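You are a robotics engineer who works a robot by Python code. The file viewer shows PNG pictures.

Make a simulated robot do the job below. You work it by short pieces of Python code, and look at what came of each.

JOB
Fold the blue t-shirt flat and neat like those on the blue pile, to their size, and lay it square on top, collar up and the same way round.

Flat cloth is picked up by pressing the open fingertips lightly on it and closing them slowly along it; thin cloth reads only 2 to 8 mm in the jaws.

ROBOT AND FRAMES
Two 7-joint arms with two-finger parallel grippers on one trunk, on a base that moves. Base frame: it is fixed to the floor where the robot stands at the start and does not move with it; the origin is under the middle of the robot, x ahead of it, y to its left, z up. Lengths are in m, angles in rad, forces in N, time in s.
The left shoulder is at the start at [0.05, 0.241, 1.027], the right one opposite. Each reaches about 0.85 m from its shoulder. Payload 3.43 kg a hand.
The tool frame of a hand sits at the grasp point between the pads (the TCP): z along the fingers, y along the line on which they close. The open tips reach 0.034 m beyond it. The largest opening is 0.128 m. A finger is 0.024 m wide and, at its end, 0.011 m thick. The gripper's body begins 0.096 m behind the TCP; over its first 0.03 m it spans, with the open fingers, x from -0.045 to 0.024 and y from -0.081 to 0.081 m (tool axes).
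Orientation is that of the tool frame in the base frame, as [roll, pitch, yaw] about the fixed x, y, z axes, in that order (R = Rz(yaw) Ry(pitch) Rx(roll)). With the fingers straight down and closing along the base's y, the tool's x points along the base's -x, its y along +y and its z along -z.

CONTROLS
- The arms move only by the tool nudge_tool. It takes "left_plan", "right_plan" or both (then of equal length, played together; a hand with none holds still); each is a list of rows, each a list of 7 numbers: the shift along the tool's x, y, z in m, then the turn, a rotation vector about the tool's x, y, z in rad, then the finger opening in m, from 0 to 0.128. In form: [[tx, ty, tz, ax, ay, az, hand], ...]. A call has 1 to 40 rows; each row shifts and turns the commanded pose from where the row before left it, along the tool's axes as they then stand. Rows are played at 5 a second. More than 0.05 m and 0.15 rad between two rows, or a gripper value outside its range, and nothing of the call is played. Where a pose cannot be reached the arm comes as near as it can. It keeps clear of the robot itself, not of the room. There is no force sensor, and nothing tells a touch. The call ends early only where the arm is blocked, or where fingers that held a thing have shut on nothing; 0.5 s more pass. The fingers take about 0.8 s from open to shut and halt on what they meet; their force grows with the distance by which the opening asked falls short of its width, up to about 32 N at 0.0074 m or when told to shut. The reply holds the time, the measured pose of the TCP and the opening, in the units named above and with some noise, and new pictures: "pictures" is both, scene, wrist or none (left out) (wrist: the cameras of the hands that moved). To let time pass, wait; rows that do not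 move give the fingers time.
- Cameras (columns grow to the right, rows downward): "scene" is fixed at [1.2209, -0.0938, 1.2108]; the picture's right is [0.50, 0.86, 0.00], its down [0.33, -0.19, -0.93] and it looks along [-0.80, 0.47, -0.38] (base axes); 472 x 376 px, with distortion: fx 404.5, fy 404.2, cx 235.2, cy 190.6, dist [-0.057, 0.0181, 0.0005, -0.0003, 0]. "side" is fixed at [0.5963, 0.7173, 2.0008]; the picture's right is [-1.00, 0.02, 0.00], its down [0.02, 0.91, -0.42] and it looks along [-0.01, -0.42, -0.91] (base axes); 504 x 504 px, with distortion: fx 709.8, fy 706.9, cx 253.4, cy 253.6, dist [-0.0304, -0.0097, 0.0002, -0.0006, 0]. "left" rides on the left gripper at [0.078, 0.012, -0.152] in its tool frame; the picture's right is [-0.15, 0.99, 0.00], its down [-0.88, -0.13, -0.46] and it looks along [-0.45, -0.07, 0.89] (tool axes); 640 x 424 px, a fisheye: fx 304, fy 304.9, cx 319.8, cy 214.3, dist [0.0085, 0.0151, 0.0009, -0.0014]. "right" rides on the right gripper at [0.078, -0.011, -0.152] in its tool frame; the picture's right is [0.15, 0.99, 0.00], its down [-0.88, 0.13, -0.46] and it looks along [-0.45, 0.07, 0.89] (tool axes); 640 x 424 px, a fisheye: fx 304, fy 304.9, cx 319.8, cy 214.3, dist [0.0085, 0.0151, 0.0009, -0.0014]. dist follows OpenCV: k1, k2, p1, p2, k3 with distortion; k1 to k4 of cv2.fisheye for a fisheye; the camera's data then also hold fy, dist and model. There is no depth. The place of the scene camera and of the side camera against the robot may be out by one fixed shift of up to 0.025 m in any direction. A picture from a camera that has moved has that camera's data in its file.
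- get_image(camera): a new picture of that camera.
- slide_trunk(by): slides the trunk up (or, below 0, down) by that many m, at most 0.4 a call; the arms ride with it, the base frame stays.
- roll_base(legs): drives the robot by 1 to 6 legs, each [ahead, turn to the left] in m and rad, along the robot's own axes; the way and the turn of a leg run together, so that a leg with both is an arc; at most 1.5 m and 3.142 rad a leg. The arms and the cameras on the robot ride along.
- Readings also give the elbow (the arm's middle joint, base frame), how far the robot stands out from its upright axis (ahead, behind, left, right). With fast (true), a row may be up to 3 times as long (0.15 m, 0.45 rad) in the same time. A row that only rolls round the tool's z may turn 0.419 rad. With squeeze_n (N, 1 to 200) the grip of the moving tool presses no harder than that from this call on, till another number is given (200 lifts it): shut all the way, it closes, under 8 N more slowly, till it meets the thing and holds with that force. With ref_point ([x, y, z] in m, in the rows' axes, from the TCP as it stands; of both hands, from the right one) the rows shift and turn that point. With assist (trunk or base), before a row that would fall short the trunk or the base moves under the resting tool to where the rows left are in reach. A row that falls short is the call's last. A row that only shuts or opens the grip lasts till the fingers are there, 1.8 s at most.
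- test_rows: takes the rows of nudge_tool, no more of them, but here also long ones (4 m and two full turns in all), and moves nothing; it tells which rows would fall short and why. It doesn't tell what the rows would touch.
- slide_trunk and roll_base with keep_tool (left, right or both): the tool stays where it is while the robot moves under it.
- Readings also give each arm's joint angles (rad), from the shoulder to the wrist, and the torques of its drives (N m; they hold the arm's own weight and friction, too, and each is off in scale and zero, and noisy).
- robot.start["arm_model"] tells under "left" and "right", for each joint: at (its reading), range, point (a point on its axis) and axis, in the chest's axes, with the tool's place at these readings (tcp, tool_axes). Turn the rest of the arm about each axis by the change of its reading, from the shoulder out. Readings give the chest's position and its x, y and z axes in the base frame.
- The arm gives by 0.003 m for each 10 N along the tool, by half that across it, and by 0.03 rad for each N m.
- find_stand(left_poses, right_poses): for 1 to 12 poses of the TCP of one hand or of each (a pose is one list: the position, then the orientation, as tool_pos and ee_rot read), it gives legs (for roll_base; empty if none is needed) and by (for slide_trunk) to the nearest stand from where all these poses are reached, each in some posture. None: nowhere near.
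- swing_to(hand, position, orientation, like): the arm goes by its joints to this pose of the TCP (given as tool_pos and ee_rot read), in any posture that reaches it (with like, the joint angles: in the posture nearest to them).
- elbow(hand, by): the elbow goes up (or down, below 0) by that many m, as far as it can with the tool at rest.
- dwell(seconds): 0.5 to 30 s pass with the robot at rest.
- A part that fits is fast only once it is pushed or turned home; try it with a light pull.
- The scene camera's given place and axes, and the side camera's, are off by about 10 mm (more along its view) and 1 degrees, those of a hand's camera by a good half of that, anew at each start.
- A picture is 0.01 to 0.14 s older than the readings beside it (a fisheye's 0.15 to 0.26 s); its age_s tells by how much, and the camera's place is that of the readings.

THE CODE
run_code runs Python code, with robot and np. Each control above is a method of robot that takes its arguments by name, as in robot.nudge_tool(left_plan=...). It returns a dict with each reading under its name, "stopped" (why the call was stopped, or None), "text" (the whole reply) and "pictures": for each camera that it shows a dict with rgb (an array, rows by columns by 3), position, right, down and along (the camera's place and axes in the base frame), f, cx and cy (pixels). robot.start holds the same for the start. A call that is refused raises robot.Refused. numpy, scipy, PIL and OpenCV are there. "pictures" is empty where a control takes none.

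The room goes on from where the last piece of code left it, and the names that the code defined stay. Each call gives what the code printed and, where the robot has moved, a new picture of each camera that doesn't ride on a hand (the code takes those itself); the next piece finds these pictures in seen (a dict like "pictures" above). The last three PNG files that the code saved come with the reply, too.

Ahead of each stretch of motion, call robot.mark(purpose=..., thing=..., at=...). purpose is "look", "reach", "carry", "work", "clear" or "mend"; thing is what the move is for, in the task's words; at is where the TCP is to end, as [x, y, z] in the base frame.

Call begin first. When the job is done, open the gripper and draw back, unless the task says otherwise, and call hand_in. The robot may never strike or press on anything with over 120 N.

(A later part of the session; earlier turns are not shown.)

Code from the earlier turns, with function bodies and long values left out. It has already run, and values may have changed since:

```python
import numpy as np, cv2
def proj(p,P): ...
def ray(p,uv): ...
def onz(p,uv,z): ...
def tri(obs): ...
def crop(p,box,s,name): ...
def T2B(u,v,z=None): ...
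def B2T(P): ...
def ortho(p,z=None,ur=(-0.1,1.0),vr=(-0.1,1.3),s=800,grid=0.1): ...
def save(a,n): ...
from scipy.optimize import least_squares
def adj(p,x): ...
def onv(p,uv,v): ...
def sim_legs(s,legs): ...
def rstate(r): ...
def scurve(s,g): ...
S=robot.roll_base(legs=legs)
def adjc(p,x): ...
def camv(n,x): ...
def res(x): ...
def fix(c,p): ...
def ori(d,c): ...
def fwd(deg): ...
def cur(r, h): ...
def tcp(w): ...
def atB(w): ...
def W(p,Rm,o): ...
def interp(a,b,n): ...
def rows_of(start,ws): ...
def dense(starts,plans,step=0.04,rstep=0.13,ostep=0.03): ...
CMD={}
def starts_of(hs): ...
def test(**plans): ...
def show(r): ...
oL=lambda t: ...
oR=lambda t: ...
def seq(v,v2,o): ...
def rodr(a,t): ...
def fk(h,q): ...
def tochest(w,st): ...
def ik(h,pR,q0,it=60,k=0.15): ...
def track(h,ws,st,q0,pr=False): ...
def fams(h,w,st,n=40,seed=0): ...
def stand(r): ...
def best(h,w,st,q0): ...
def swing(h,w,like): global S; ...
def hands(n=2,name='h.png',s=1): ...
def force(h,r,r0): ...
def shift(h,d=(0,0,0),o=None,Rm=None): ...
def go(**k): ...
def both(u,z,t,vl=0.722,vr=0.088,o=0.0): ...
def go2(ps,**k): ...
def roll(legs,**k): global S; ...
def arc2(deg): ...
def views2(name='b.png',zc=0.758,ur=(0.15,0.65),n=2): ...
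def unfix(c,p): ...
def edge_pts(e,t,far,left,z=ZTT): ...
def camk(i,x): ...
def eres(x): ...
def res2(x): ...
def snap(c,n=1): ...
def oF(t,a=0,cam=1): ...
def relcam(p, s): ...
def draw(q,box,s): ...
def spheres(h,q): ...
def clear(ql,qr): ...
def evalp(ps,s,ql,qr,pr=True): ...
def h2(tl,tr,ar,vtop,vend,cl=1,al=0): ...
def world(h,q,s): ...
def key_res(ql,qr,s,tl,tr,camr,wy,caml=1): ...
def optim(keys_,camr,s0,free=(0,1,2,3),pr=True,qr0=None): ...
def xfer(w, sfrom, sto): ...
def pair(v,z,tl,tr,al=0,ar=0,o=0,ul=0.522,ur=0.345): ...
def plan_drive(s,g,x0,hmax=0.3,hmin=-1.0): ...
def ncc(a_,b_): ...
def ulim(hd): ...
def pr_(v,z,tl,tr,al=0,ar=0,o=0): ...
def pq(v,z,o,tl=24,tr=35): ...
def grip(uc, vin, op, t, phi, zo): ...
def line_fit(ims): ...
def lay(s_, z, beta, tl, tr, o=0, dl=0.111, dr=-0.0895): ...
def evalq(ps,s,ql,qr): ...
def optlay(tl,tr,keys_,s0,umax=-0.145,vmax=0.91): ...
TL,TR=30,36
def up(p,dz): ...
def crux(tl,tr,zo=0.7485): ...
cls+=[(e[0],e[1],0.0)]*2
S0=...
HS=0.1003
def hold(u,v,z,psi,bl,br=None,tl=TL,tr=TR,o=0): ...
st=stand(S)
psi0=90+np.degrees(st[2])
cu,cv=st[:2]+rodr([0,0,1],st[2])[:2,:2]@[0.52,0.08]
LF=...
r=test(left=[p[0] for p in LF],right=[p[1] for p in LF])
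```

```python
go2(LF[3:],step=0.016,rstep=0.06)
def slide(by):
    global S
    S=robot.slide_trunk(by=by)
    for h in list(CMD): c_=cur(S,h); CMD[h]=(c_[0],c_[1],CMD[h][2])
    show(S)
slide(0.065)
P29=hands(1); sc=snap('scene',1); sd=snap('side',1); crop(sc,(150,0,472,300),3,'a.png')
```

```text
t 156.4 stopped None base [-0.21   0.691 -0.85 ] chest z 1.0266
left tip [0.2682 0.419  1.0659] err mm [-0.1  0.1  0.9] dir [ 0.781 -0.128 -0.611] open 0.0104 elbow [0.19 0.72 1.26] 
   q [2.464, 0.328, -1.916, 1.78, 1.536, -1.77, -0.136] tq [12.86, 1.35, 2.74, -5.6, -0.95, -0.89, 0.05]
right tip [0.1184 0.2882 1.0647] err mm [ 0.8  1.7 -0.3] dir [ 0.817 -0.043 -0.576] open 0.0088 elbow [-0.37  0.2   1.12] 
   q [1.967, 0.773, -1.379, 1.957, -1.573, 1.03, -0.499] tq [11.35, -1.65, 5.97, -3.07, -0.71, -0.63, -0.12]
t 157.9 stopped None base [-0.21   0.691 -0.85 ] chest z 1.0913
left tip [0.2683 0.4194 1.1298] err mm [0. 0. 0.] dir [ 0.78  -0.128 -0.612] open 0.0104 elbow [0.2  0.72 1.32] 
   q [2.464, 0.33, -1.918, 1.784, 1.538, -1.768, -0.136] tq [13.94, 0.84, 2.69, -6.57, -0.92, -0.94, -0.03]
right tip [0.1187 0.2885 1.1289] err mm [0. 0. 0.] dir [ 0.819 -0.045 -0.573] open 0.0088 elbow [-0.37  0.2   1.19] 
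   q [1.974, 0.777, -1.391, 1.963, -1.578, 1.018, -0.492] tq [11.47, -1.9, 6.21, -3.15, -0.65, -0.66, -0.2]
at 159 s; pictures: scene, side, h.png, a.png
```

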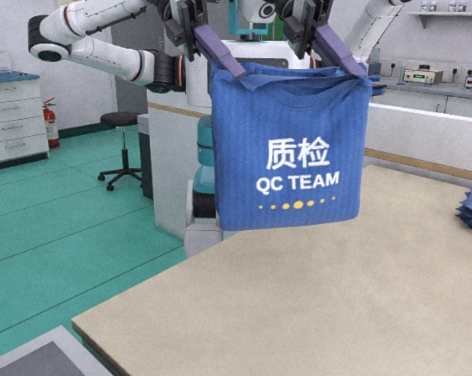

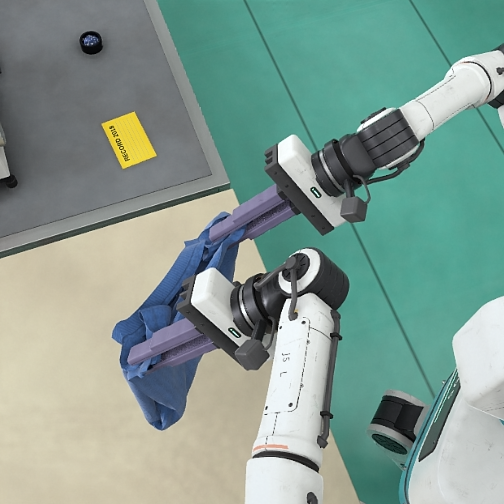

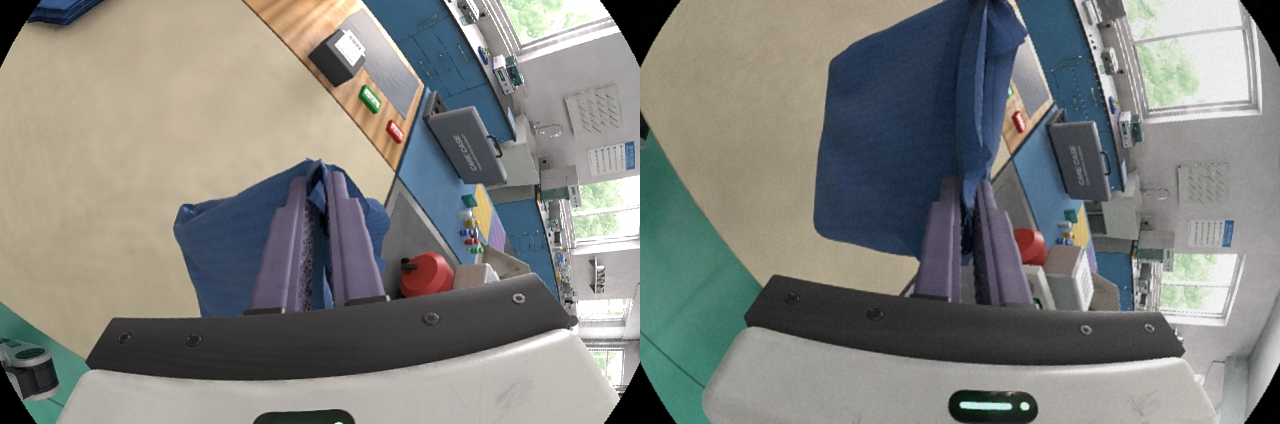

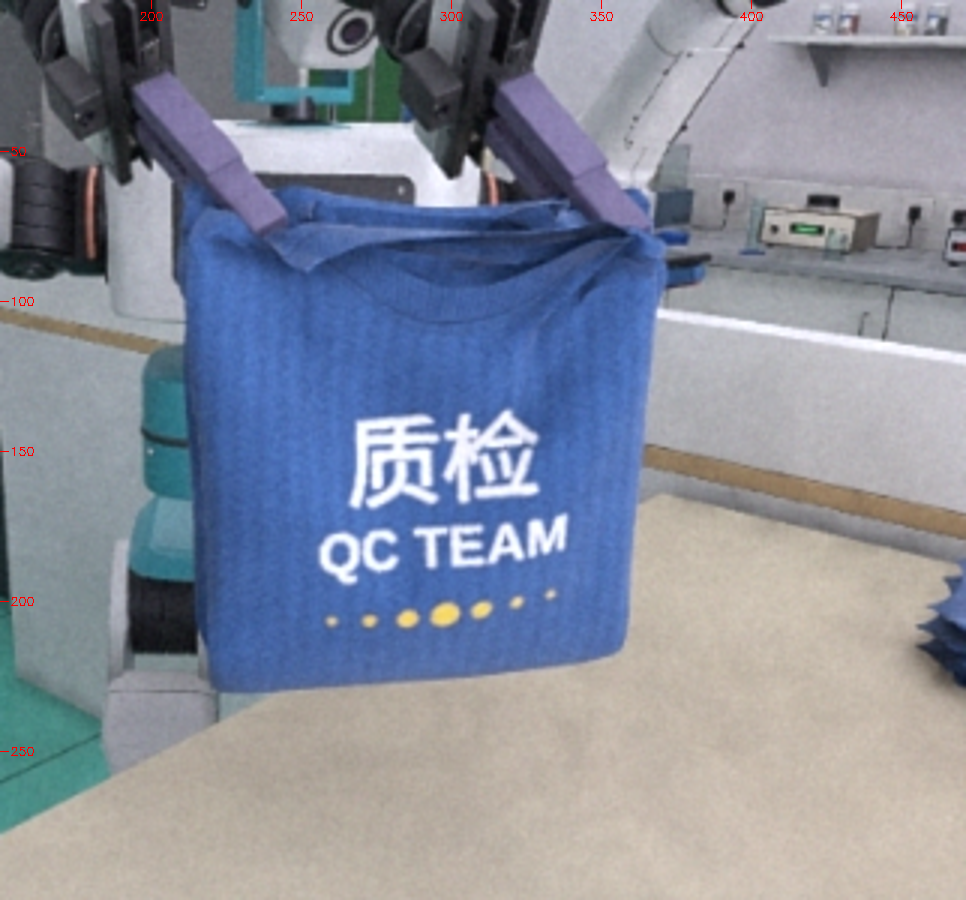

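```python
Rr=snap('right'); Ll=snap('left'); sc=snap('scene'); sd=snap('side')
cl_,cr_=cur(S,'left')[0],cur(S,'right')[0]; mid=(cl_+cr_)/2; ey=(cl_-cr_)/np.linalg.norm(cl_-cr_); ex=np.cross(ey,[0,0,1])
def rel(X): d=B2T(X)-mid; return np.array([d@ex,d@ey,d[2]]).round(3)
for n,o in [('bottom right',[(sc,(220,229)),(Rr,(175,232))]),('bottom left',[(sc,(357,217)),(Rr,(190,62)),(sd,(166,429))])]:
    X,e=tri(o); print(n,rel(X),e)
def onplane(p,uv,off):
    d=ray(p,uv); a_=B2T(p['position']); b_=B2T(p['position']+d)-a_; t=(off-(a_-mid)@ex)/(b_@ex); q=a_+t*b_-mid; return np.array([q@ex,q@ey,q[2]]).round(3)
for n,uv in [('br',(220,229)),('bl',(357,217)),('r edge',(213,150)),('l edge',(364,150)),('r top',(211,80)),('l top',(370,88)),('dot',(297.5,204.3)),('bottom mid',(295,226.5))]: print(n,onplane(sc,uv,0.02))
st=stand(S); GF=np.array([-0.148,0.895,0.02,st[3]])
def body_v(p):
    out=[]
    for x_,y_ in [(-0.28,0.22),(-0.28,-0.22),(0.2,0.22),(0.56,0.225)]: out.append(p[:,1]+x_*np.sin(p[:,2])+y_*np.cos(p[:,2]))
    return np.max(out,0)
def f(x):
    lg=x.reshape(-1,2); p=sim_legs(st[:3],lg)
    return np.r_[(p[-1]-GF[:3])*100,lg[:,0]*1.0,lg[:,1]*0.2,np.maximum(0,body_v(p)-1.155)*60,np.maximum(0,p[:,0]+0.147+0.08*np.abs(np.sin(p[:,2])))*40]
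x=least_squares(f,[-0.2,0,-0.1,0.8,0.05,0.3,0.25,-0.2]).x.reshape(-1,2); p=sim_legs(st[:3],x); print(x.round(3),p[19::20].round(3),body_v(p).max()); legs=x
```

```text
bottom right [ 0.012 -0.132 -0.27 ] [array([-1.2, -0. ]), array([ 0.1, -1.6])]
bottom left [-0.027  0.124 -0.263] [array([-6.5,  1.8]), array([ 3.3, -5.2]), array([-1.7,  2. ])]
br [ 0.02  -0.13  -0.266]
bl [ 0.02   0.121 -0.236]
r edge [ 0.02  -0.141 -0.114]
l edge [ 0.02   0.117 -0.109]
r top [ 0.02  -0.143  0.003]
l top [ 0.02   0.114 -0.005]
dot [ 0.02   0.01  -0.213]
bottom mid [ 0.02   0.009 -0.258]
[[-0.196  0.285]
 [-0.208  0.677]
 [ 0.223 -0.03 ]
 [ 0.188 -0.062]] [[-0.359  0.818 -0.565]
 [-0.558  0.864  0.112]
 [-0.336  0.885  0.082]
 [-0.148  0.895  0.02 ]] 1.1552362222213168
at 159 s; pictures: none, as the robot has not moved
```

```python
roll(legs[:2])
st=stand(S)
def f2(x):
    lg=x.reshape(-1,2); p=sim_legs(st[:3],lg)
    return np.r_[(p[-1]-GF[:3])*[100,60,100],lg[:,0]*0.5,lg[:,1]*0.5,np.maximum(0,body_v(p)-1.16)*60]
x=least_squares(f2,[0.2,0,0.2,-0.1]).x.reshape(-1,2); p=sim_legs(st[:3],x); print(x.round(3),p[19::20].round(3),body_v(p).max())
if not S['stopped'] and body_v(p).max()<1.17:
    roll(x)
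    P30=hands(1)
```

```text
t 162.2 stopped None base [-0.549  0.865  0.104] chest z 1.0913
left tip [-0.0512  1.0937  1.1307] err mm [0. 0. 0.] dir [ 0.555  0.566 -0.61 ] open 0.0103 elbow [-0.34  1.21  1.32] 
   q [2.463, 0.325, -1.916, 1.778, 1.536, -1.772, -0.133] tq [13.52, 1.37, 2.48, -5.54, -1.02, -0.72, 0.04]
right tip [-0.0314  0.8958  1.1301] err mm [0. 0. 0.] dir [ 0.513  0.642 -0.57 ] open 0.0088 elbow [-0.24  0.45  1.19] 
   q [1.974, 0.777, -1.389, 1.963, -1.58, 1.019, -0.49] tq [11.33, -1.83, 5.74, -2.91, -0.74, -0.64, -0.13]
[[ 0.207 -0.016]
 [ 0.196 -0.068]] [[-0.344  0.884  0.088]
 [-0.148  0.895  0.02 ]] 1.1575516661164518
t 165.6 stopped None base [-0.137  0.89   0.02 ] chest z 1.0913
left tip [0.3768 1.0819 1.1304] err mm [0. 0. 0.] dir [ 0.599  0.518 -0.611] open 0.0103 elbow [0.1  1.22 1.32] 
   q [2.463, 0.325, -1.916, 1.777, 1.536, -1.772, -0.133] tq [12.92, 0.83, 2.26, -6.48, -0.91, -0.87, -0.01]
right tip [0.3799 0.8834 1.1299] err mm [0. 0. 0.] dir [ 0.563  0.598 -0.57 ] open 0.0088 elbow [0.14 0.45 1.19] 
   q [1.974, 0.777, -1.389, 1.963, -1.58, 1.019, -0.49] tq [10.49, -1.03, 6.0, -3.16, -0.6, -0.82, -0.19]
at 166 s; pictures: scene, side, h.png
```

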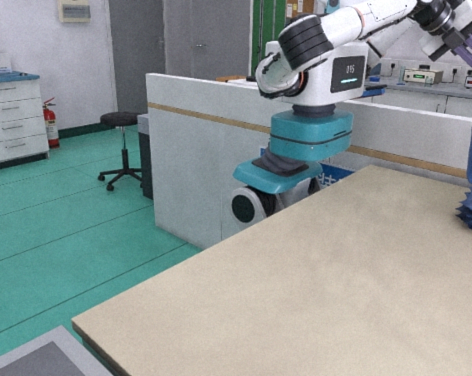

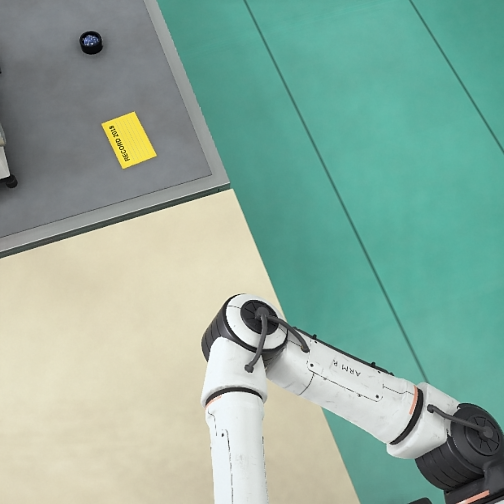

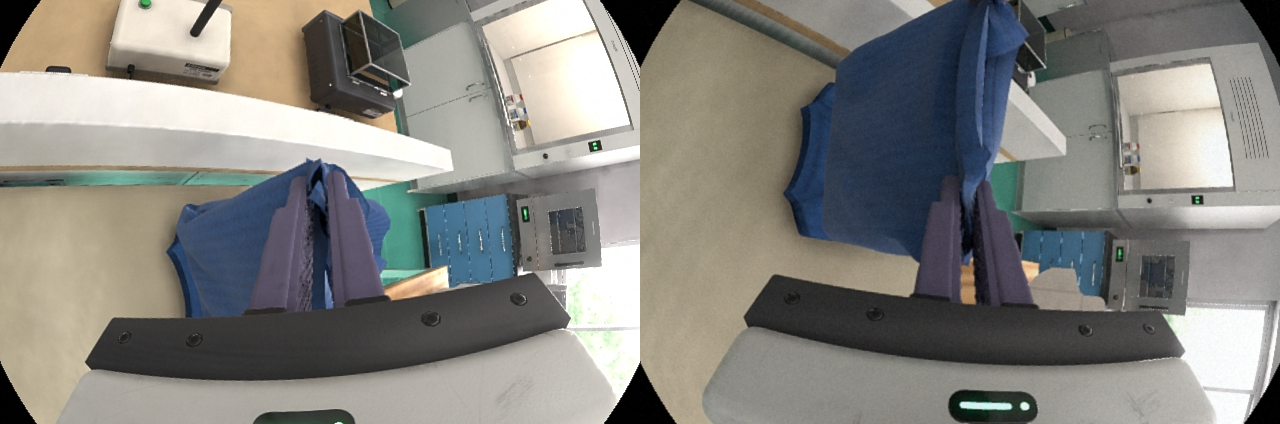

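```python
Rr=snap('right',2); Ll=snap('left',2)
save(np.hstack([ortho(p,z=0.795,ur=(0.25,0.5),vr=(0.8,1.2),s=1500,grid=0.05) for p in [Ll,Rr]]),'b.png')
def layp(s_,z,beta,tl=TL,tr=TR,o=0,dv=0): return lay(s_,z,beta,tl,tr,o,dl=0.1083+dv,dr=-0.0923+dv)
st=stand(S)
FW=[layp(-0.02,1.115,58),layp(0.10,1.10,72,28,34),layp(0.185,1.085,86,24,30)]
DN=[layp(0.183,1.055,85,24,30),layp(0.13,1.01,76,27,33),layp(0.06,0.95,64),layp(-0.02,0.875,52),layp(-0.075,0.825,45)]
evalq(FW+DN,st,np.array(S['left_joint angles']),np.array(S['right_joint angles']))
r=test(left=[p[0] for p in FW+DN],right=[p[1] for p in FW+DN])
```

```text
L [0.51 1.1  1.12] e0.000 m0.40 q4 1.49 q7 -0.14 | R e0.000 m0.94 q4 1.57 q7 -0.83 | clear 0.031
        left elbow [0.16 1.2  1.26] [ 2.2  0.3 -2.   1.5  1.1 -1.6 -0.1] [ 1.8  0.6 -1.4  1.6 -1.7  0.7 -0.8]
   L [0.63 1.11 1.1 ] e0.000 m0.60 q4 1.11 q7 -0.14 | R e0.000 m0.80 q4 1.14 q7 -1.16 | clear 0.032
        left elbow [0.2  1.18 1.18] [ 1.9  0.2 -1.9  1.1  0.7 -1.4 -0.1] [ 1.7  0.4 -1.5  1.1 -1.8  0.4 -1.2]
   L [0.72 1.11 1.08] e0.000 m0.46 q4 0.67 q7 -0.01 | R e0.000 m0.50 q4 0.57 q7 -2.08 | clear 0.035
        left elbow [0.22 1.14 1.11] [ 1.7  0.1 -1.8  0.7  0.2 -1.  -0. ] [ 1.5  0.1 -1.2  0.6 -1.3  0.2 -2.1]
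   L [0.72 1.11 1.06] e0.000 m0.47 q4 0.69 q7 -0.02 | R e0.000 m0.50 q4 0.60 q7 -2.09 | clear 0.035
        left elbow [0.22 1.14 1.09] [ 1.6  0.1 -1.7  0.7  0.1 -1.1 -0. ] [ 1.4  0.1 -1.2  0.6 -1.4  0.2 -2.1]
   L [0.66 1.11 1.01] e0.000 m0.59 q4 1.01 q7 -0.13 | R e0.000 m0.73 q4 1.00 q7 -1.13 | clear 0.033
        left elbow [0.22 1.18 1.08] [ 1.5  0.2 -1.6  1.   0.2 -1.3 -0.1] [ 1.5  0.3 -1.6  1.  -1.9  0.2 -1.1]
   L [0.59 1.1  0.95] e0.000 m0.42 q4 1.27 q7 -0.18 | R e0.000 m0.89 q4 1.31 q7 -0.98 | clear 0.031
        left elbow [0.21 1.2  1.07] [ 1.5  0.3 -1.6  1.3  0.3 -1.6 -0.2] [ 1.4  0.5 -1.5  1.3 -2.   0.4 -1. ]
   L [0.51 1.1  0.88] e0.000 m0.27 q4 1.52 q7 -0.11 | R e0.000 m0.74 q4 1.58 q7 -0.74 | clear 0.031
        left elbow [0.2  1.22 1.06] [ 1.5  0.3 -1.7  1.5  0.5 -1.7 -0.1] [ 1.3  0.6 -1.5  1.6 -2.1  0.5 -0.7]
   L [0.46 1.1  0.82] e0.000 m0.26 q4 1.65 q7 0.03 | R e0.000 m0.67 q4 1.72 q7 -0.64 | clear 0.031
        left elbow [0.2  1.23 1.07] [ 1.5  0.4 -1.8  1.6  0.7 -1.7  0. ] [ 1.2  0.7 -1.4  1.7 -2.2  0.6 -0.6]
every row is in reach
at 167 s; pictures: scene, side, b.png
```

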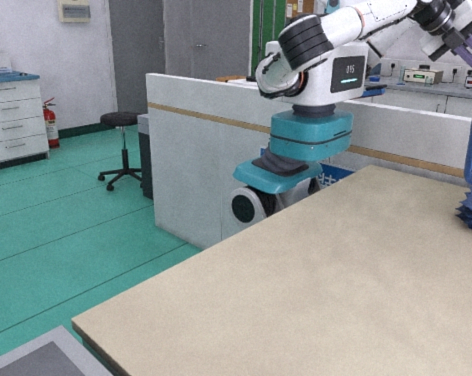

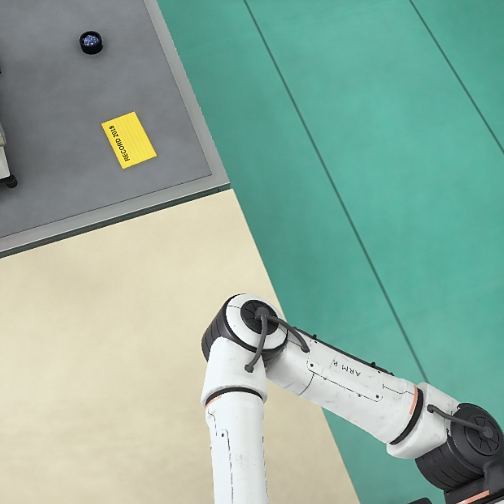

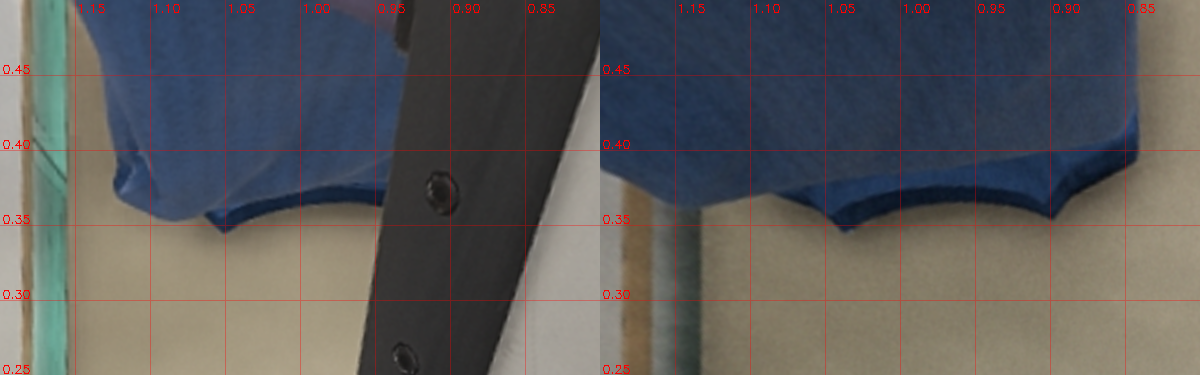

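```python
FW=[layp(-0.02,1.115,58),layp(0.10,1.10,70,28,34),layp(0.185,1.085,80,24,30)]
r=test(left=[p[0] for p in FW],right=[p[1] for p in FW])
if 'every row' in r['text']:
    go2(FW,step=0.018,rstep=0.05)
    for i in range(3): P31=hands(1)
    save(np.hstack([ortho(P31[h],z=0.797,ur=(0.45,0.85),vr=(0.8,1.2),s=1500,grid=0.05) for h in ['left','right']]),'b.png')
```

```text
every row is in reach
t 172.6 stopped None base [-0.139  0.894  0.02 ] chest z 1.0908
left tip [0.72   1.1099 1.0854] err mm [ 0.6 -0.3  0.4] dir [ 0.879  0.449 -0.159] open 0.0099 elbow [0.21 1.12 1.15] 
   q [1.813, -0.021, -2.176, 0.613, 0.749, -0.96, -0.035] tq [23.4, 1.42, 0.9, -6.26, -1.13, -0.55, -0.06]
right tip [0.7289 0.9095 1.0852] err mm [-0.4 -0.3  0.2] dir [ 0.825  0.543 -0.158] open 0.0085 elbow [0.23 0.65 1.09] 
   q [1.546, 0.073, -1.225, 0.52, -1.442, 0.335, -1.927] tq [18.43, 0.97, 3.59, 1.58, -0.06, -1.31, -0.18]
at 174 s; pictures: scene, side, h.png, b.png
```

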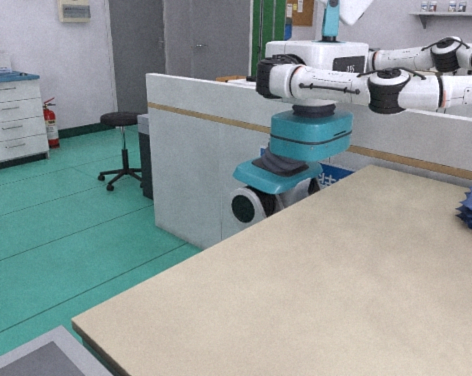

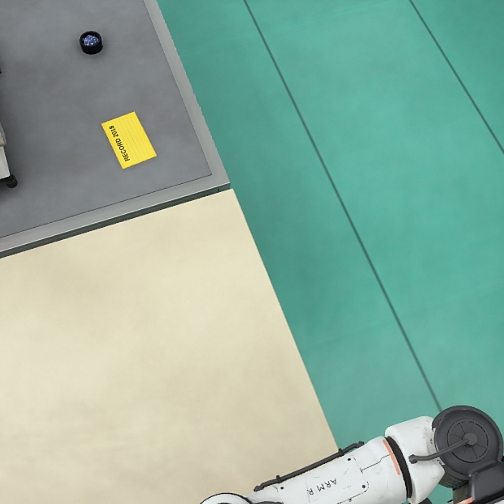

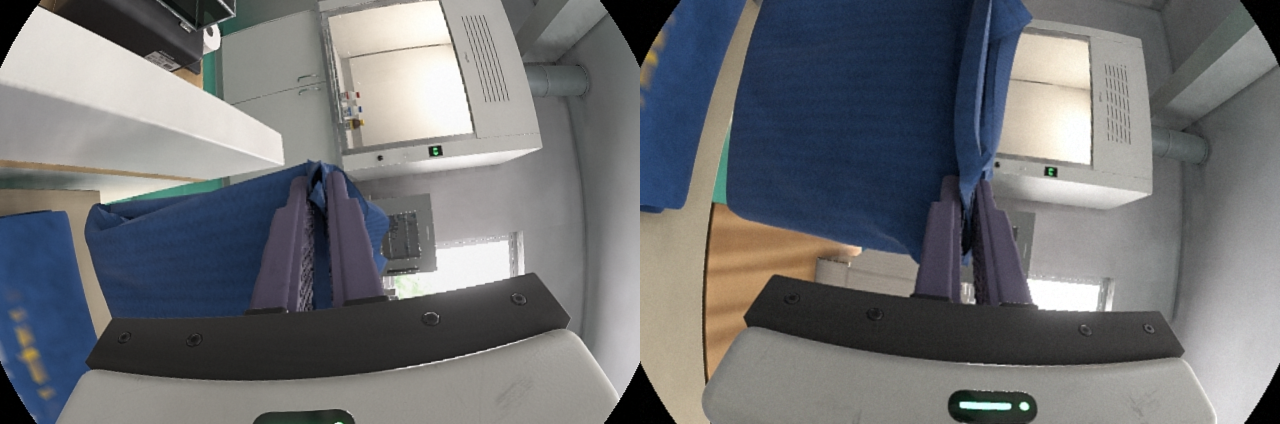

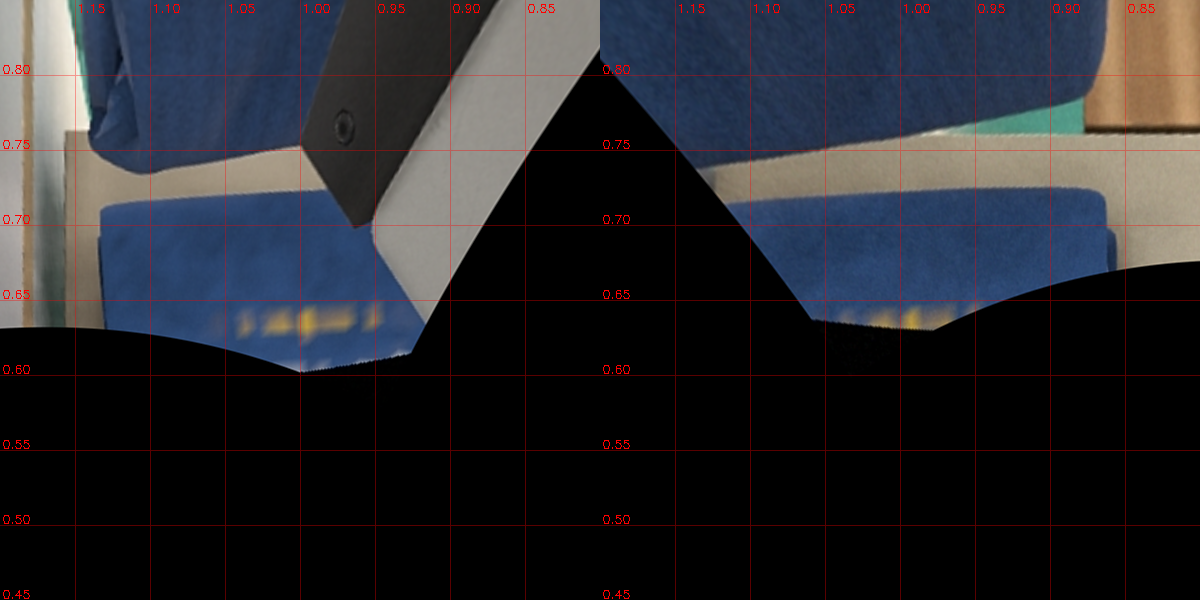

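```python
def lay2(sl,sr,z,beta,tl=TL,tr=TR,o=0): return (layp(sl,z,beta,tl,tr,o)[0],layp(sr,z,beta,tl,tr,o)[1])
DN=[lay2(0.178,0.155,1.075,79,25,31),lay2(0.165,0.145,1.058,77,26,32),lay2(0.125,0.113,1.022,73,28,34),lay2(0.052,0.048,0.955,64),lay2(-0.02,-0.02,0.885,54)]
r=test(left=[p[0] for p in DN],right=[p[1] for p in DN])
if 'every row' in r['text']:
    go2(DN[:2],step=0.007,quiet=True)
    go2(DN[2:],step=0.014)
    P32=hands(2)
    save(np.hstack([ortho(P32[h],z=0.805,ur=(0.3,0.8),vr=(0.8,1.2),s=1400,grid=0.05) for h in ['left','right']]),'b.png')
```

```text
every row is in reach
t 179.8 stopped None base [-0.139  0.894  0.02 ] chest z 1.0912
left tip [0.5158 1.1003 0.8849] err mm [ 1.1  0.1 -0.1] dir [ 0.678  0.534 -0.506] open 0.0099 elbow [0.2  1.19 1.17] 
   q [1.855, 0.204, -2.189, 1.541, 0.911, -1.491, 0.218] tq [17.99, 1.03, 2.92, -3.98, -0.6, -1.06, -0.15]
right tip [0.5239 0.8995 0.8853] err mm [-0.6 -0.4  0.3] dir [ 0.626  0.619 -0.475] open 0.0085 elbow [0.18 0.49 1.03] 
   q [1.321, 0.627, -1.466, 1.611, -2.178, 0.504, -0.707] tq [13.7, 0.11, 6.85, 0.73, -0.36, -0.77, -0.03]
at 180 s; pictures: scene, side, h.png, b.png
```

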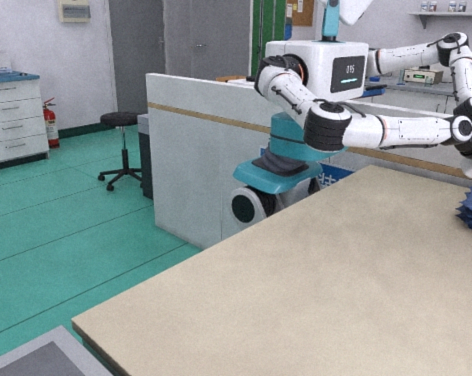

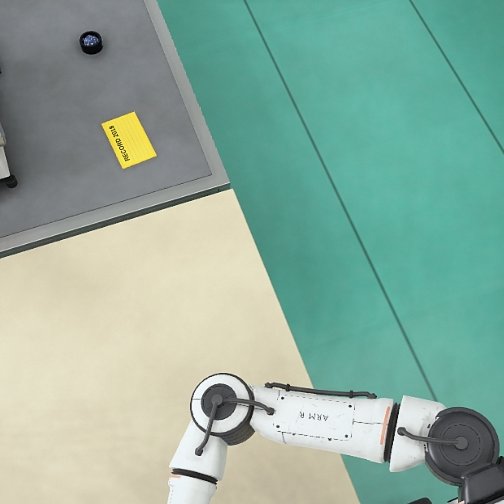

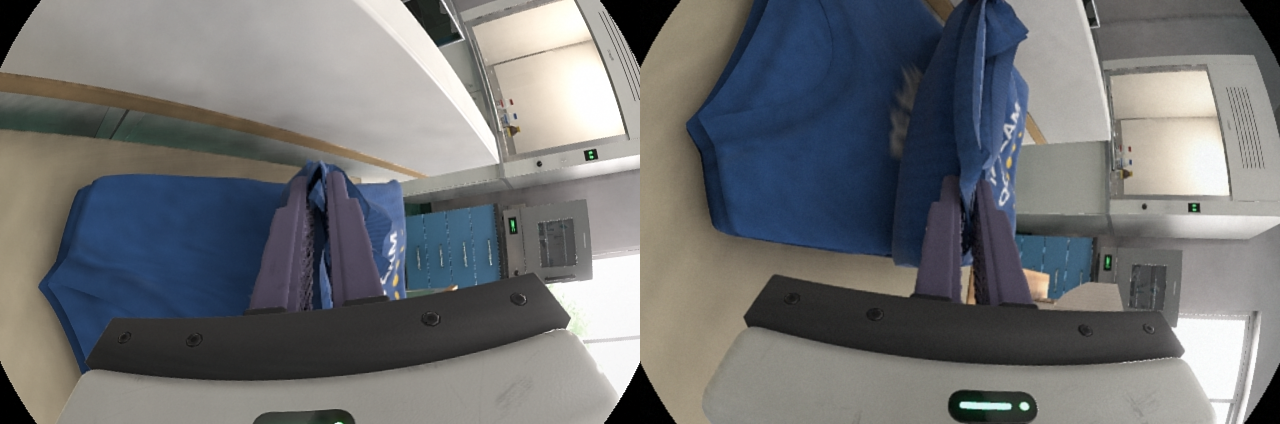

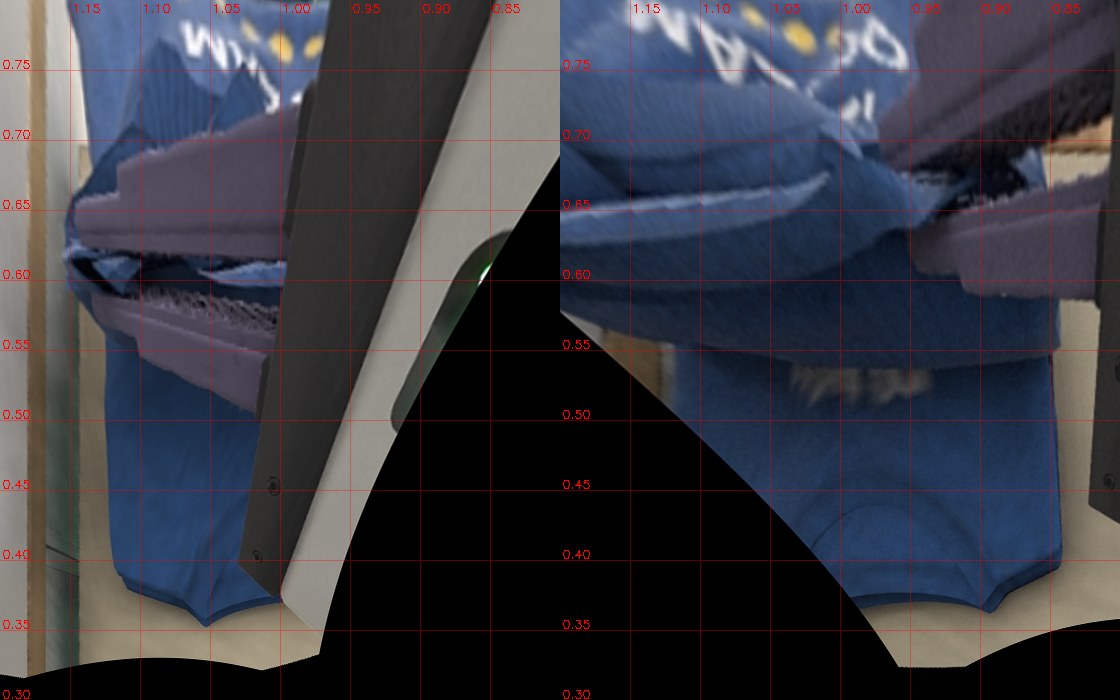

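```python
P32=hands(4)
crop(P32['left'],(340,160,440,320),6,'a.png'); crop(P32['right'],(330,50,410,250),5,'b.png')
```

```text
at 180 s; pictures: h.png, a.png, b.png
```

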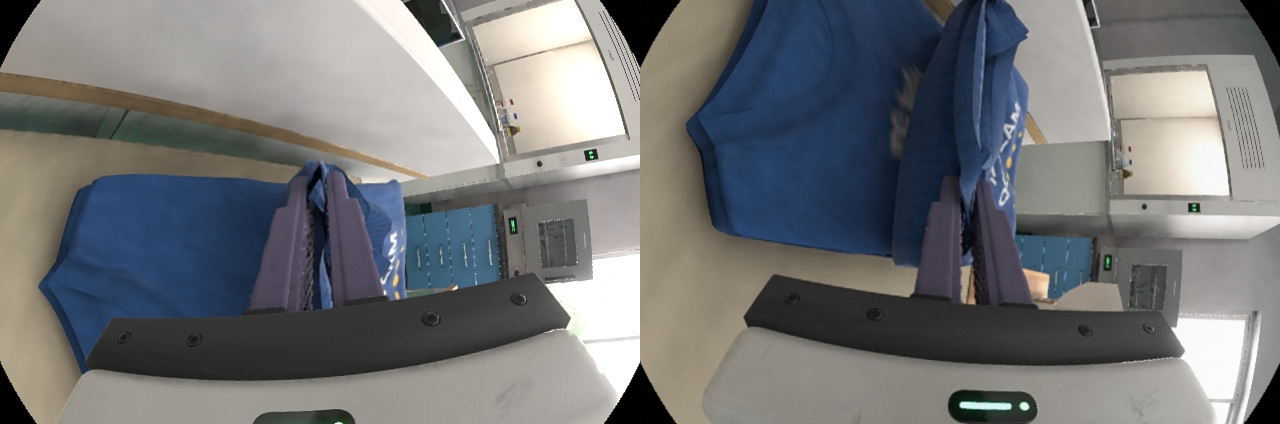

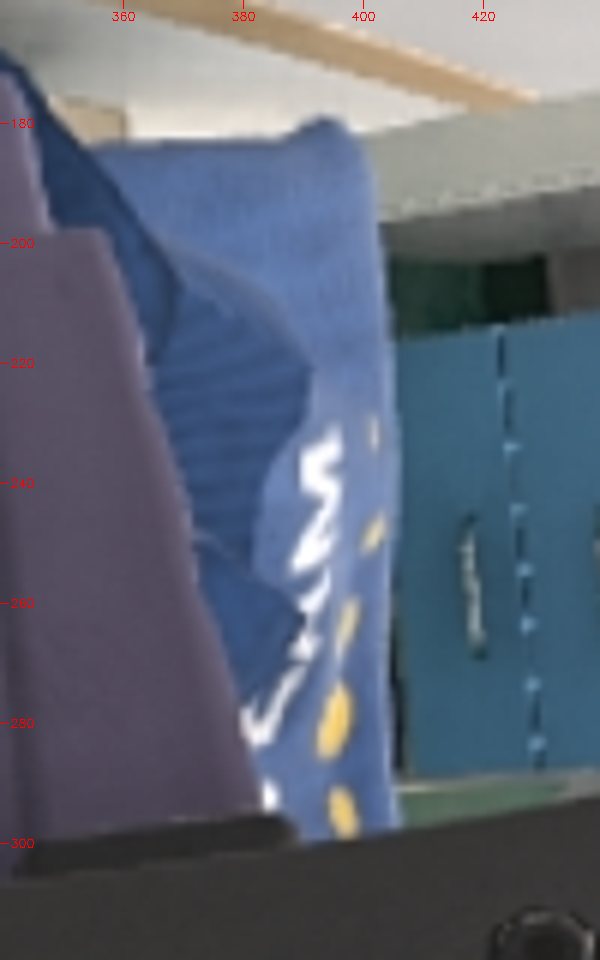

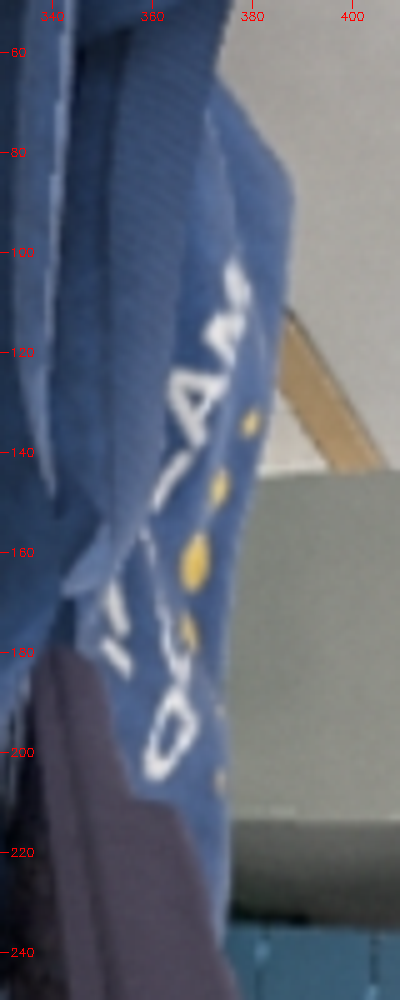

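```python
show(S)
P33=hands(3)
try:
    print(tri([(P32['left'],(395.3,279.5)),(P32['right'],(368.5,162))]))
    print(tri([(P32['left'],(397.5,263)),(P32['right'],(373.3,147))]))
    print(tri([(P32['left'],(401.8,248)),(P32['right'],(379.8,134))]))
except Exception as e: print(e)
```

```text
t 179.8 stopped None base [-0.139  0.894  0.02 ] chest z 1.0912
left tip [0.5158 1.1003 0.8849] err mm [ 1.1  0.1 -0.1] dir [ 0.678  0.534 -0.506] open 0.0099 elbow [0.2  1.19 1.17] 
   q [1.855, 0.204, -2.189, 1.541, 0.911, -1.491, 0.218] tq [17.99, 1.03, 2.92, -3.98, -0.6, -1.06, -0.15]
right tip [0.5239 0.8995 0.8853] err mm [-0.6 -0.4  0.3] dir [ 0.626  0.619 -0.475] open 0.0085 elbow [0.18 0.49 1.03] 
   q [1.321, 0.627, -1.466, 1.611, -2.178, 0.504, -0.707] tq [13.7, 0.11, 6.85, 0.73, -0.36, -0.77, -0.03]
(array([0.96102565, 1.15008306, 0.82679831]), [array([0.2, 0. ]), array([-0.1,  0. ])])
(array([0.95208633, 1.17038954, 0.83321232]), [array([0.2, 0. ]), array([-0.2,  0. ])])
(array([0.94428453, 1.18798527, 0.84246893]), [array([0.3, 0. ]), array([-0.3, -0. ])])
at 180 s; pictures: h.png
```

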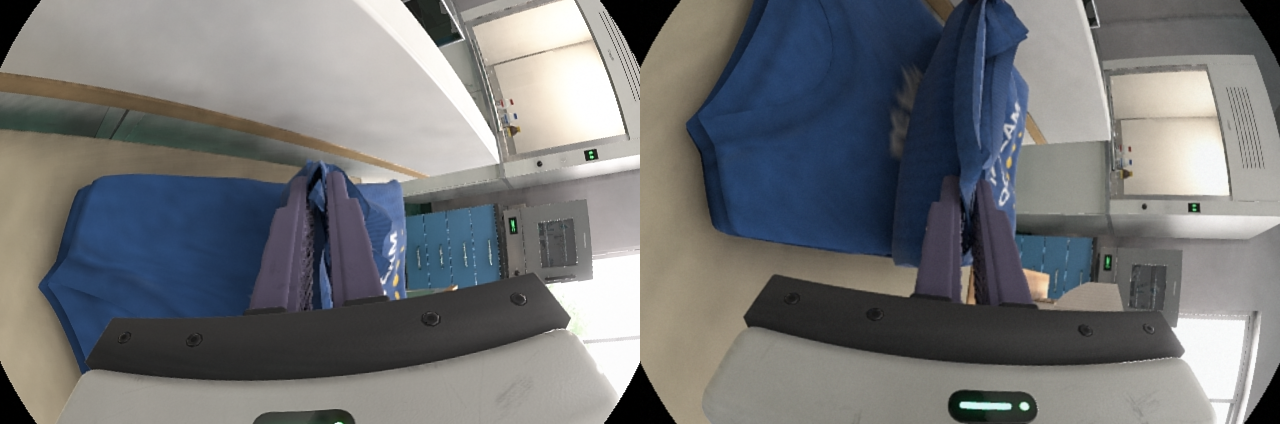

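```python
for a,b in [((395.3,279.5),(368.5,162)),((397.5,263),(373.3,147)),((401.8,248),(379.8,134))]:
    X,r=tri([(P32['left'],a),(P32['right'],b)]); print(np.round(B2T(X),4))
crop(P33['left'],(240,140,440,320),5,'a.png'); crop(P33['right'],(230,0,430,280),4,'b.png')
```

```text
[0.7237 1.0069 0.8268]
[0.7214 1.029  0.8332]
[0.7194 1.0481 0.8425]
at 180 s; pictures: a.png, b.png
```

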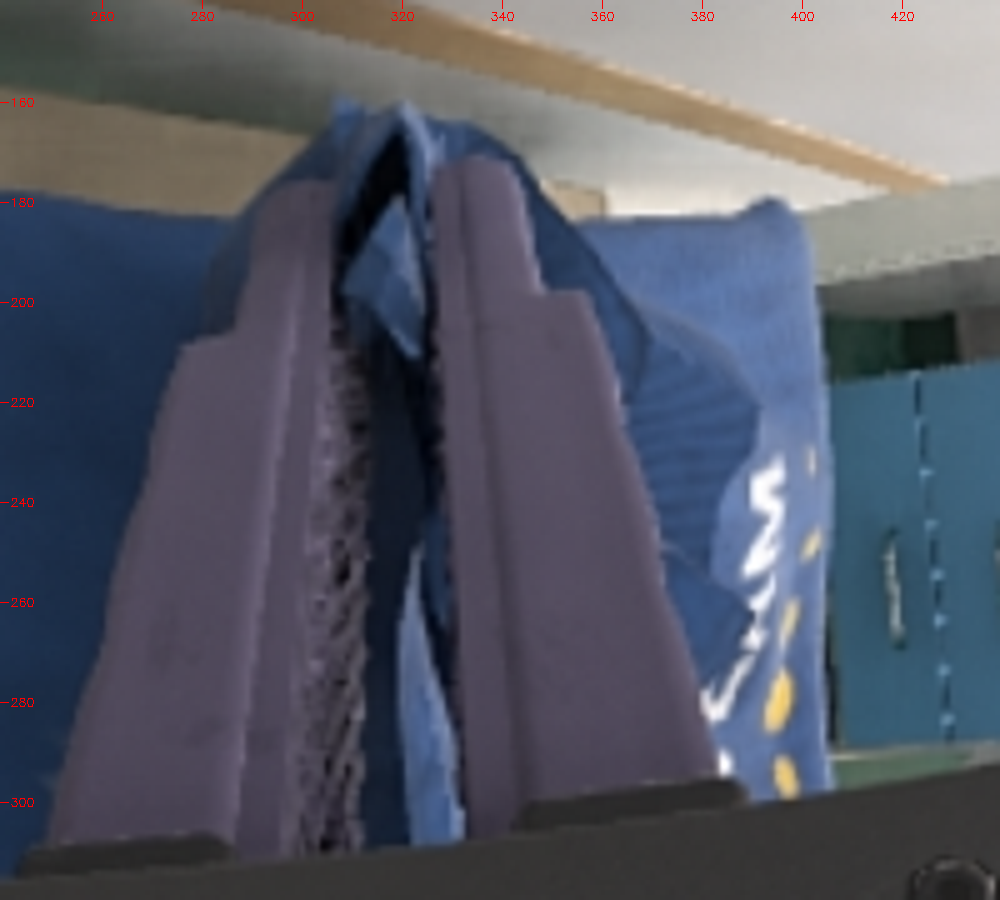

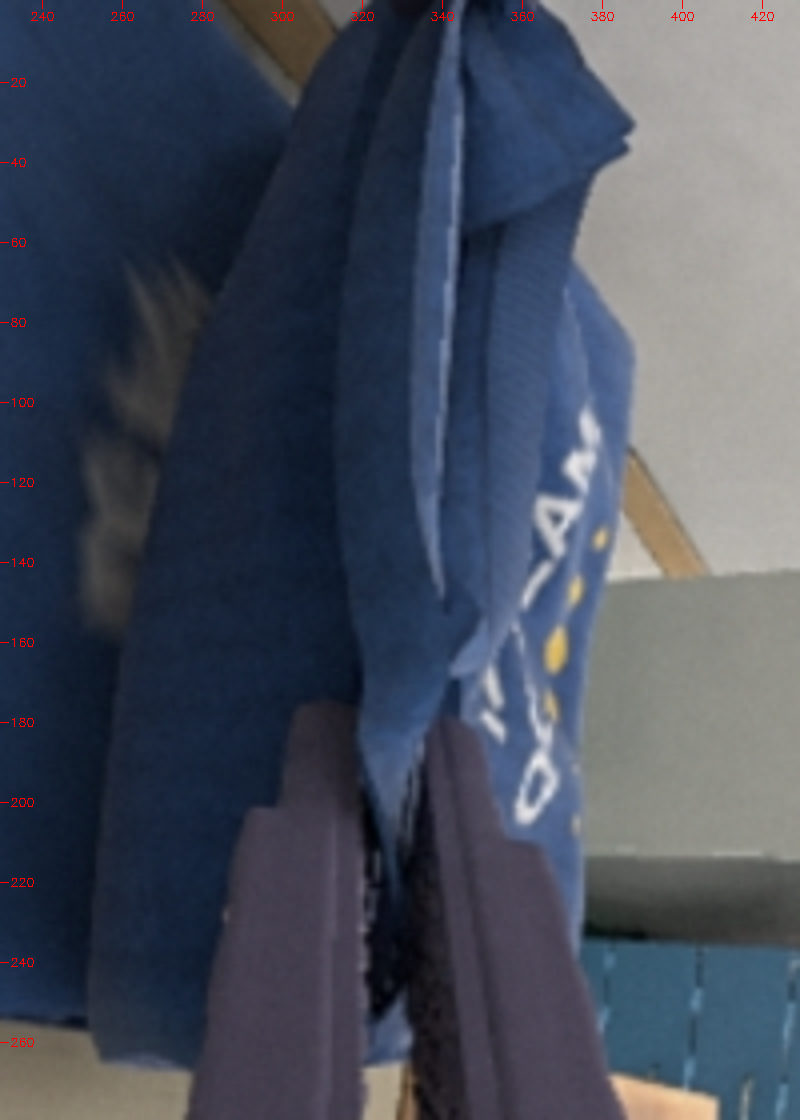

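```python
L,R=P33['left'],P33['right']
for nm,a,b in [('dot',(395.3,280),(368.5,162)),('M far',(396,231),(379,108)),('corner',(395,180),(388,90))]:
    X,r=tri([(L,a),(R,b)]); print(nm,np.round(B2T(X),4),r)
def overlay(p,polys,name=None,s=2):
    a=cv2.resize(p['rgb'],None,fx=s,fy=s,interpolation=cv2.INTER_CUBIC).copy()
    for pts,col in polys:
        pts=np.array(pts,float); Q=[]
        for i in range(len(pts)-1): Q+= [pts[i]+(pts[i+1]-pts[i])*t for t in np.linspace(0,1,20)]
        Q=np.array(Q); uv=proj(p,T2B(Q[:,0],Q[:,1],Q[:,2]))
        cv2.polylines(a,[np.round((uv+.5)*s-.5).astype(np.int32)],False,col,1)
    if name: save(a,name)
    return a
def pile(z): return [(0.40,0.845,z),(0.725,0.865,z),(0.712,1.135,z),(0.39,1.125,z),(0.355,1.05,z),(0.36,0.90,z),(0.40,0.845,z)]
tab=[(0,0.5,0.749),(0,1.155,0.749),(0.79,1.155,0.749),(0.79,0.5,0.749)]
overlay(L,[(pile(0.795),(255,0,0)),(pile(0.82),(0,255,0)),(tab,(255,255,0))],'a.png'); overlay(R,[(pile(0.795),(255,0,0)),(pile(0.82),(0,255,0)),(tab,(255,255,0))],'b.png')
print(np.round(B2T(L['position']),3),np.round(B2T(R['position']),3))
```

```text
dot [0.7226 1.0064 0.8273] [array([0.2, 0. ]), array([-0.1,  0. ])]
M far [0.6857 1.0703 0.8526] [array([0.2, 0. ]), array([-0.2,  0. ])]
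corner [0.7342 1.1379 0.8415] [array([3.3, 0. ]), array([-2.7, -0.6])]
[0.362 1.068 1.008] [0.353 0.843 0.992]
at 180 s; pictures: a.png, b.png
```

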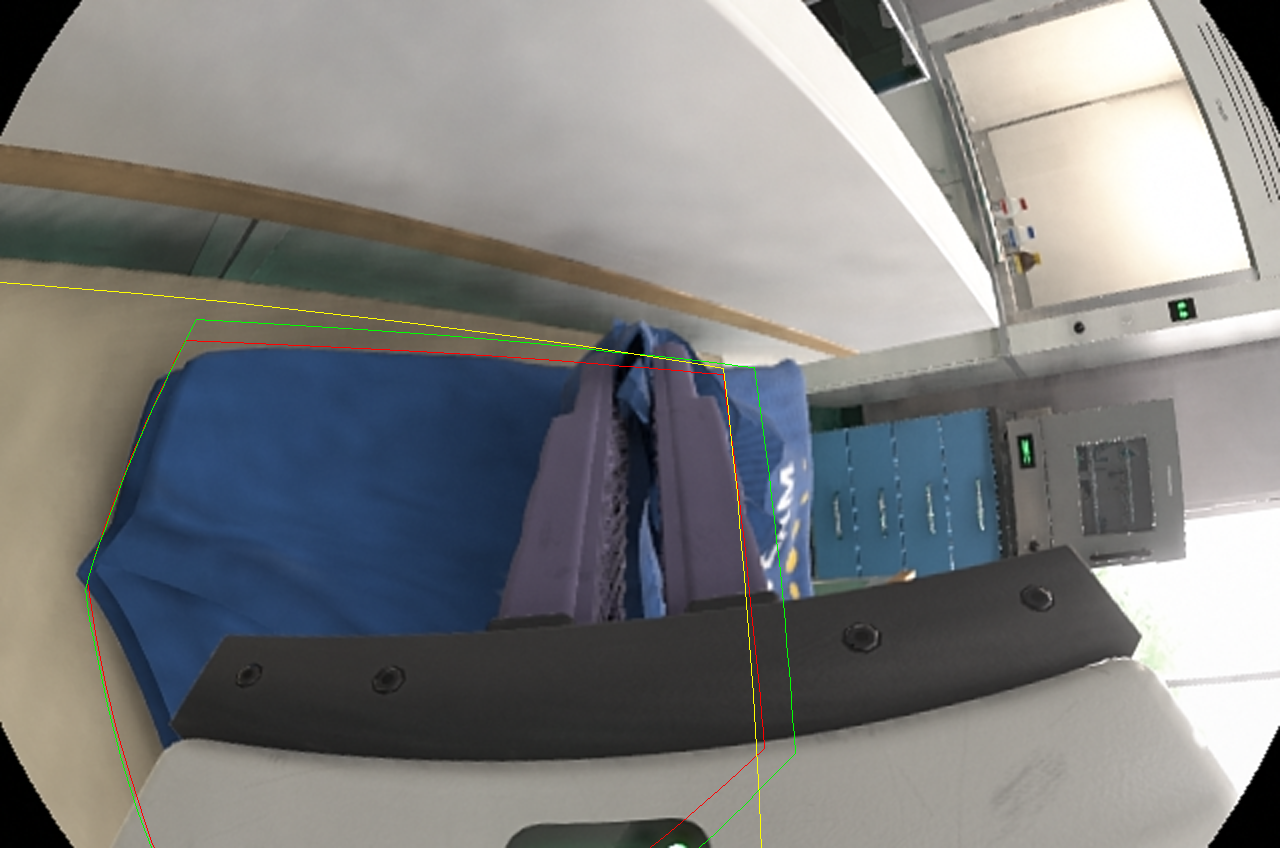

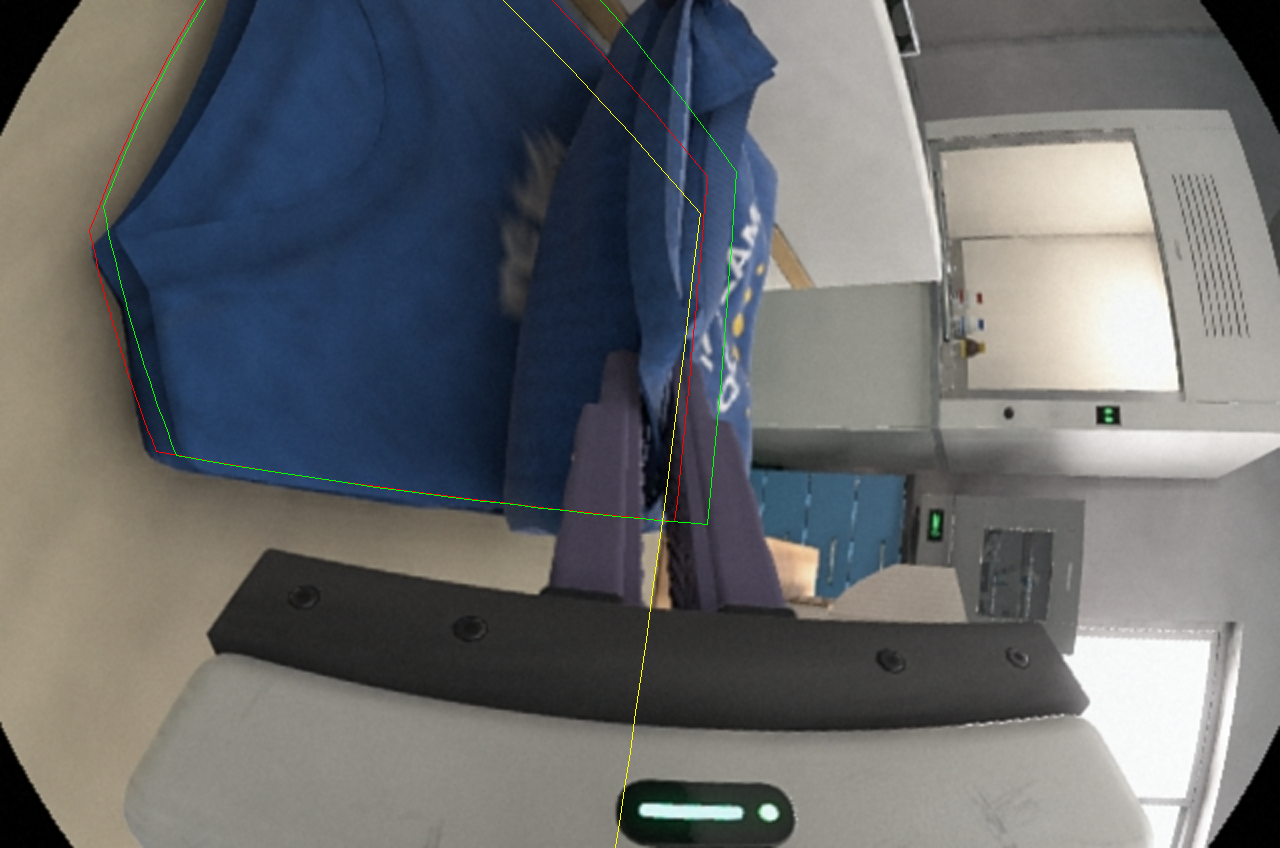

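```python
for ps in ([lay2(-0.08,-0.08,0.86,50)],[lay2(-0.08,-0.08,0.86,50),lay2(-0.11,-0.11,0.825,45)],[lay2(-0.08,-0.08,0.86,50),lay2(-0.13,-0.13,0.825,45)]):
    r=test(left=[p[0] for p in ps],right=[p[1] for p in ps]); print(r['text'][:400])
```

```text
every row is in reach
every row is in reach
every row is in reach
every row is in reach
every row is in reach
every row is in reach
at 180 s; pictures: scene, side
```

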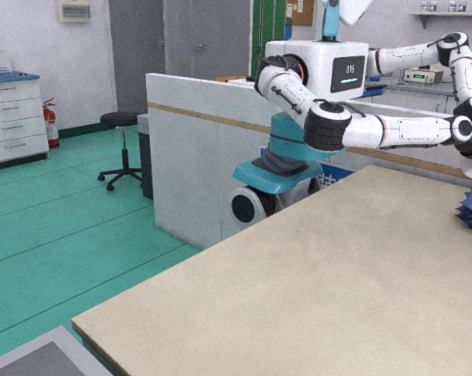

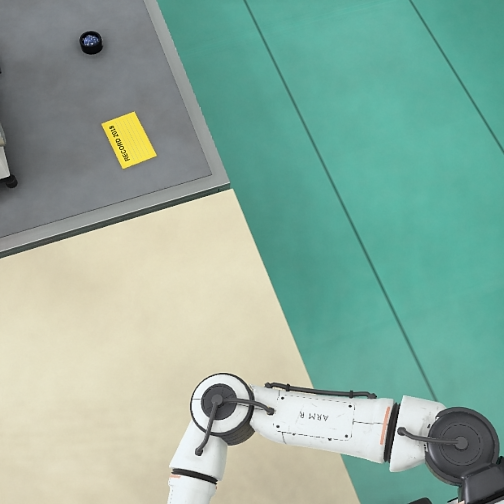

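```python
p=lay2(-0.07,-0.07,0.862,51)
robot.mark(purpose='carry',thing='blue t-shirt',at=atB(lay2(-0.10,-0.10,0.825,45)[1]))
S=go2([p],step=0.015)
P34=hands(3)
L,R=P34['left'],P34['right']
overlay(L,[(pile(0.795),(255,0,0)),(pile(0.82),(0,255,0))],'a.png'); overlay(R,[(pile(0.795),(255,0,0)),(pile(0.82),(0,255,0))],'b.png')
```

```text
t 181.3 stopped None base [-0.139  0.894  0.02 ] chest z 1.0912
left tip [0.4657 1.0981 0.8619] err mm [ 0.9  0.4 -0.1] dir [ 0.651  0.533 -0.54 ] open 0.0097 elbow [0.2  1.2  1.16] 
   q [1.847, 0.237, -2.18, 1.712, 0.923, -1.576, 0.304] tq [17.6, 0.76, 3.0, -2.92, -0.48, -1.24, -0.14]
right tip [0.4736 0.8974 0.8634] err mm [-1.  -0.   1.4] dir [ 0.599  0.618 -0.509] open 0.0085 elbow [0.16 0.47 1.01] 
   q [1.234, 0.7, -1.426, 1.794, -2.309, 0.588, -0.567] tq [13.02, 0.14, 6.41, 0.89, -0.31, -0.71, -0.06]
at 181 s; pictures: scene, side, h.png, a.png, b.png
```

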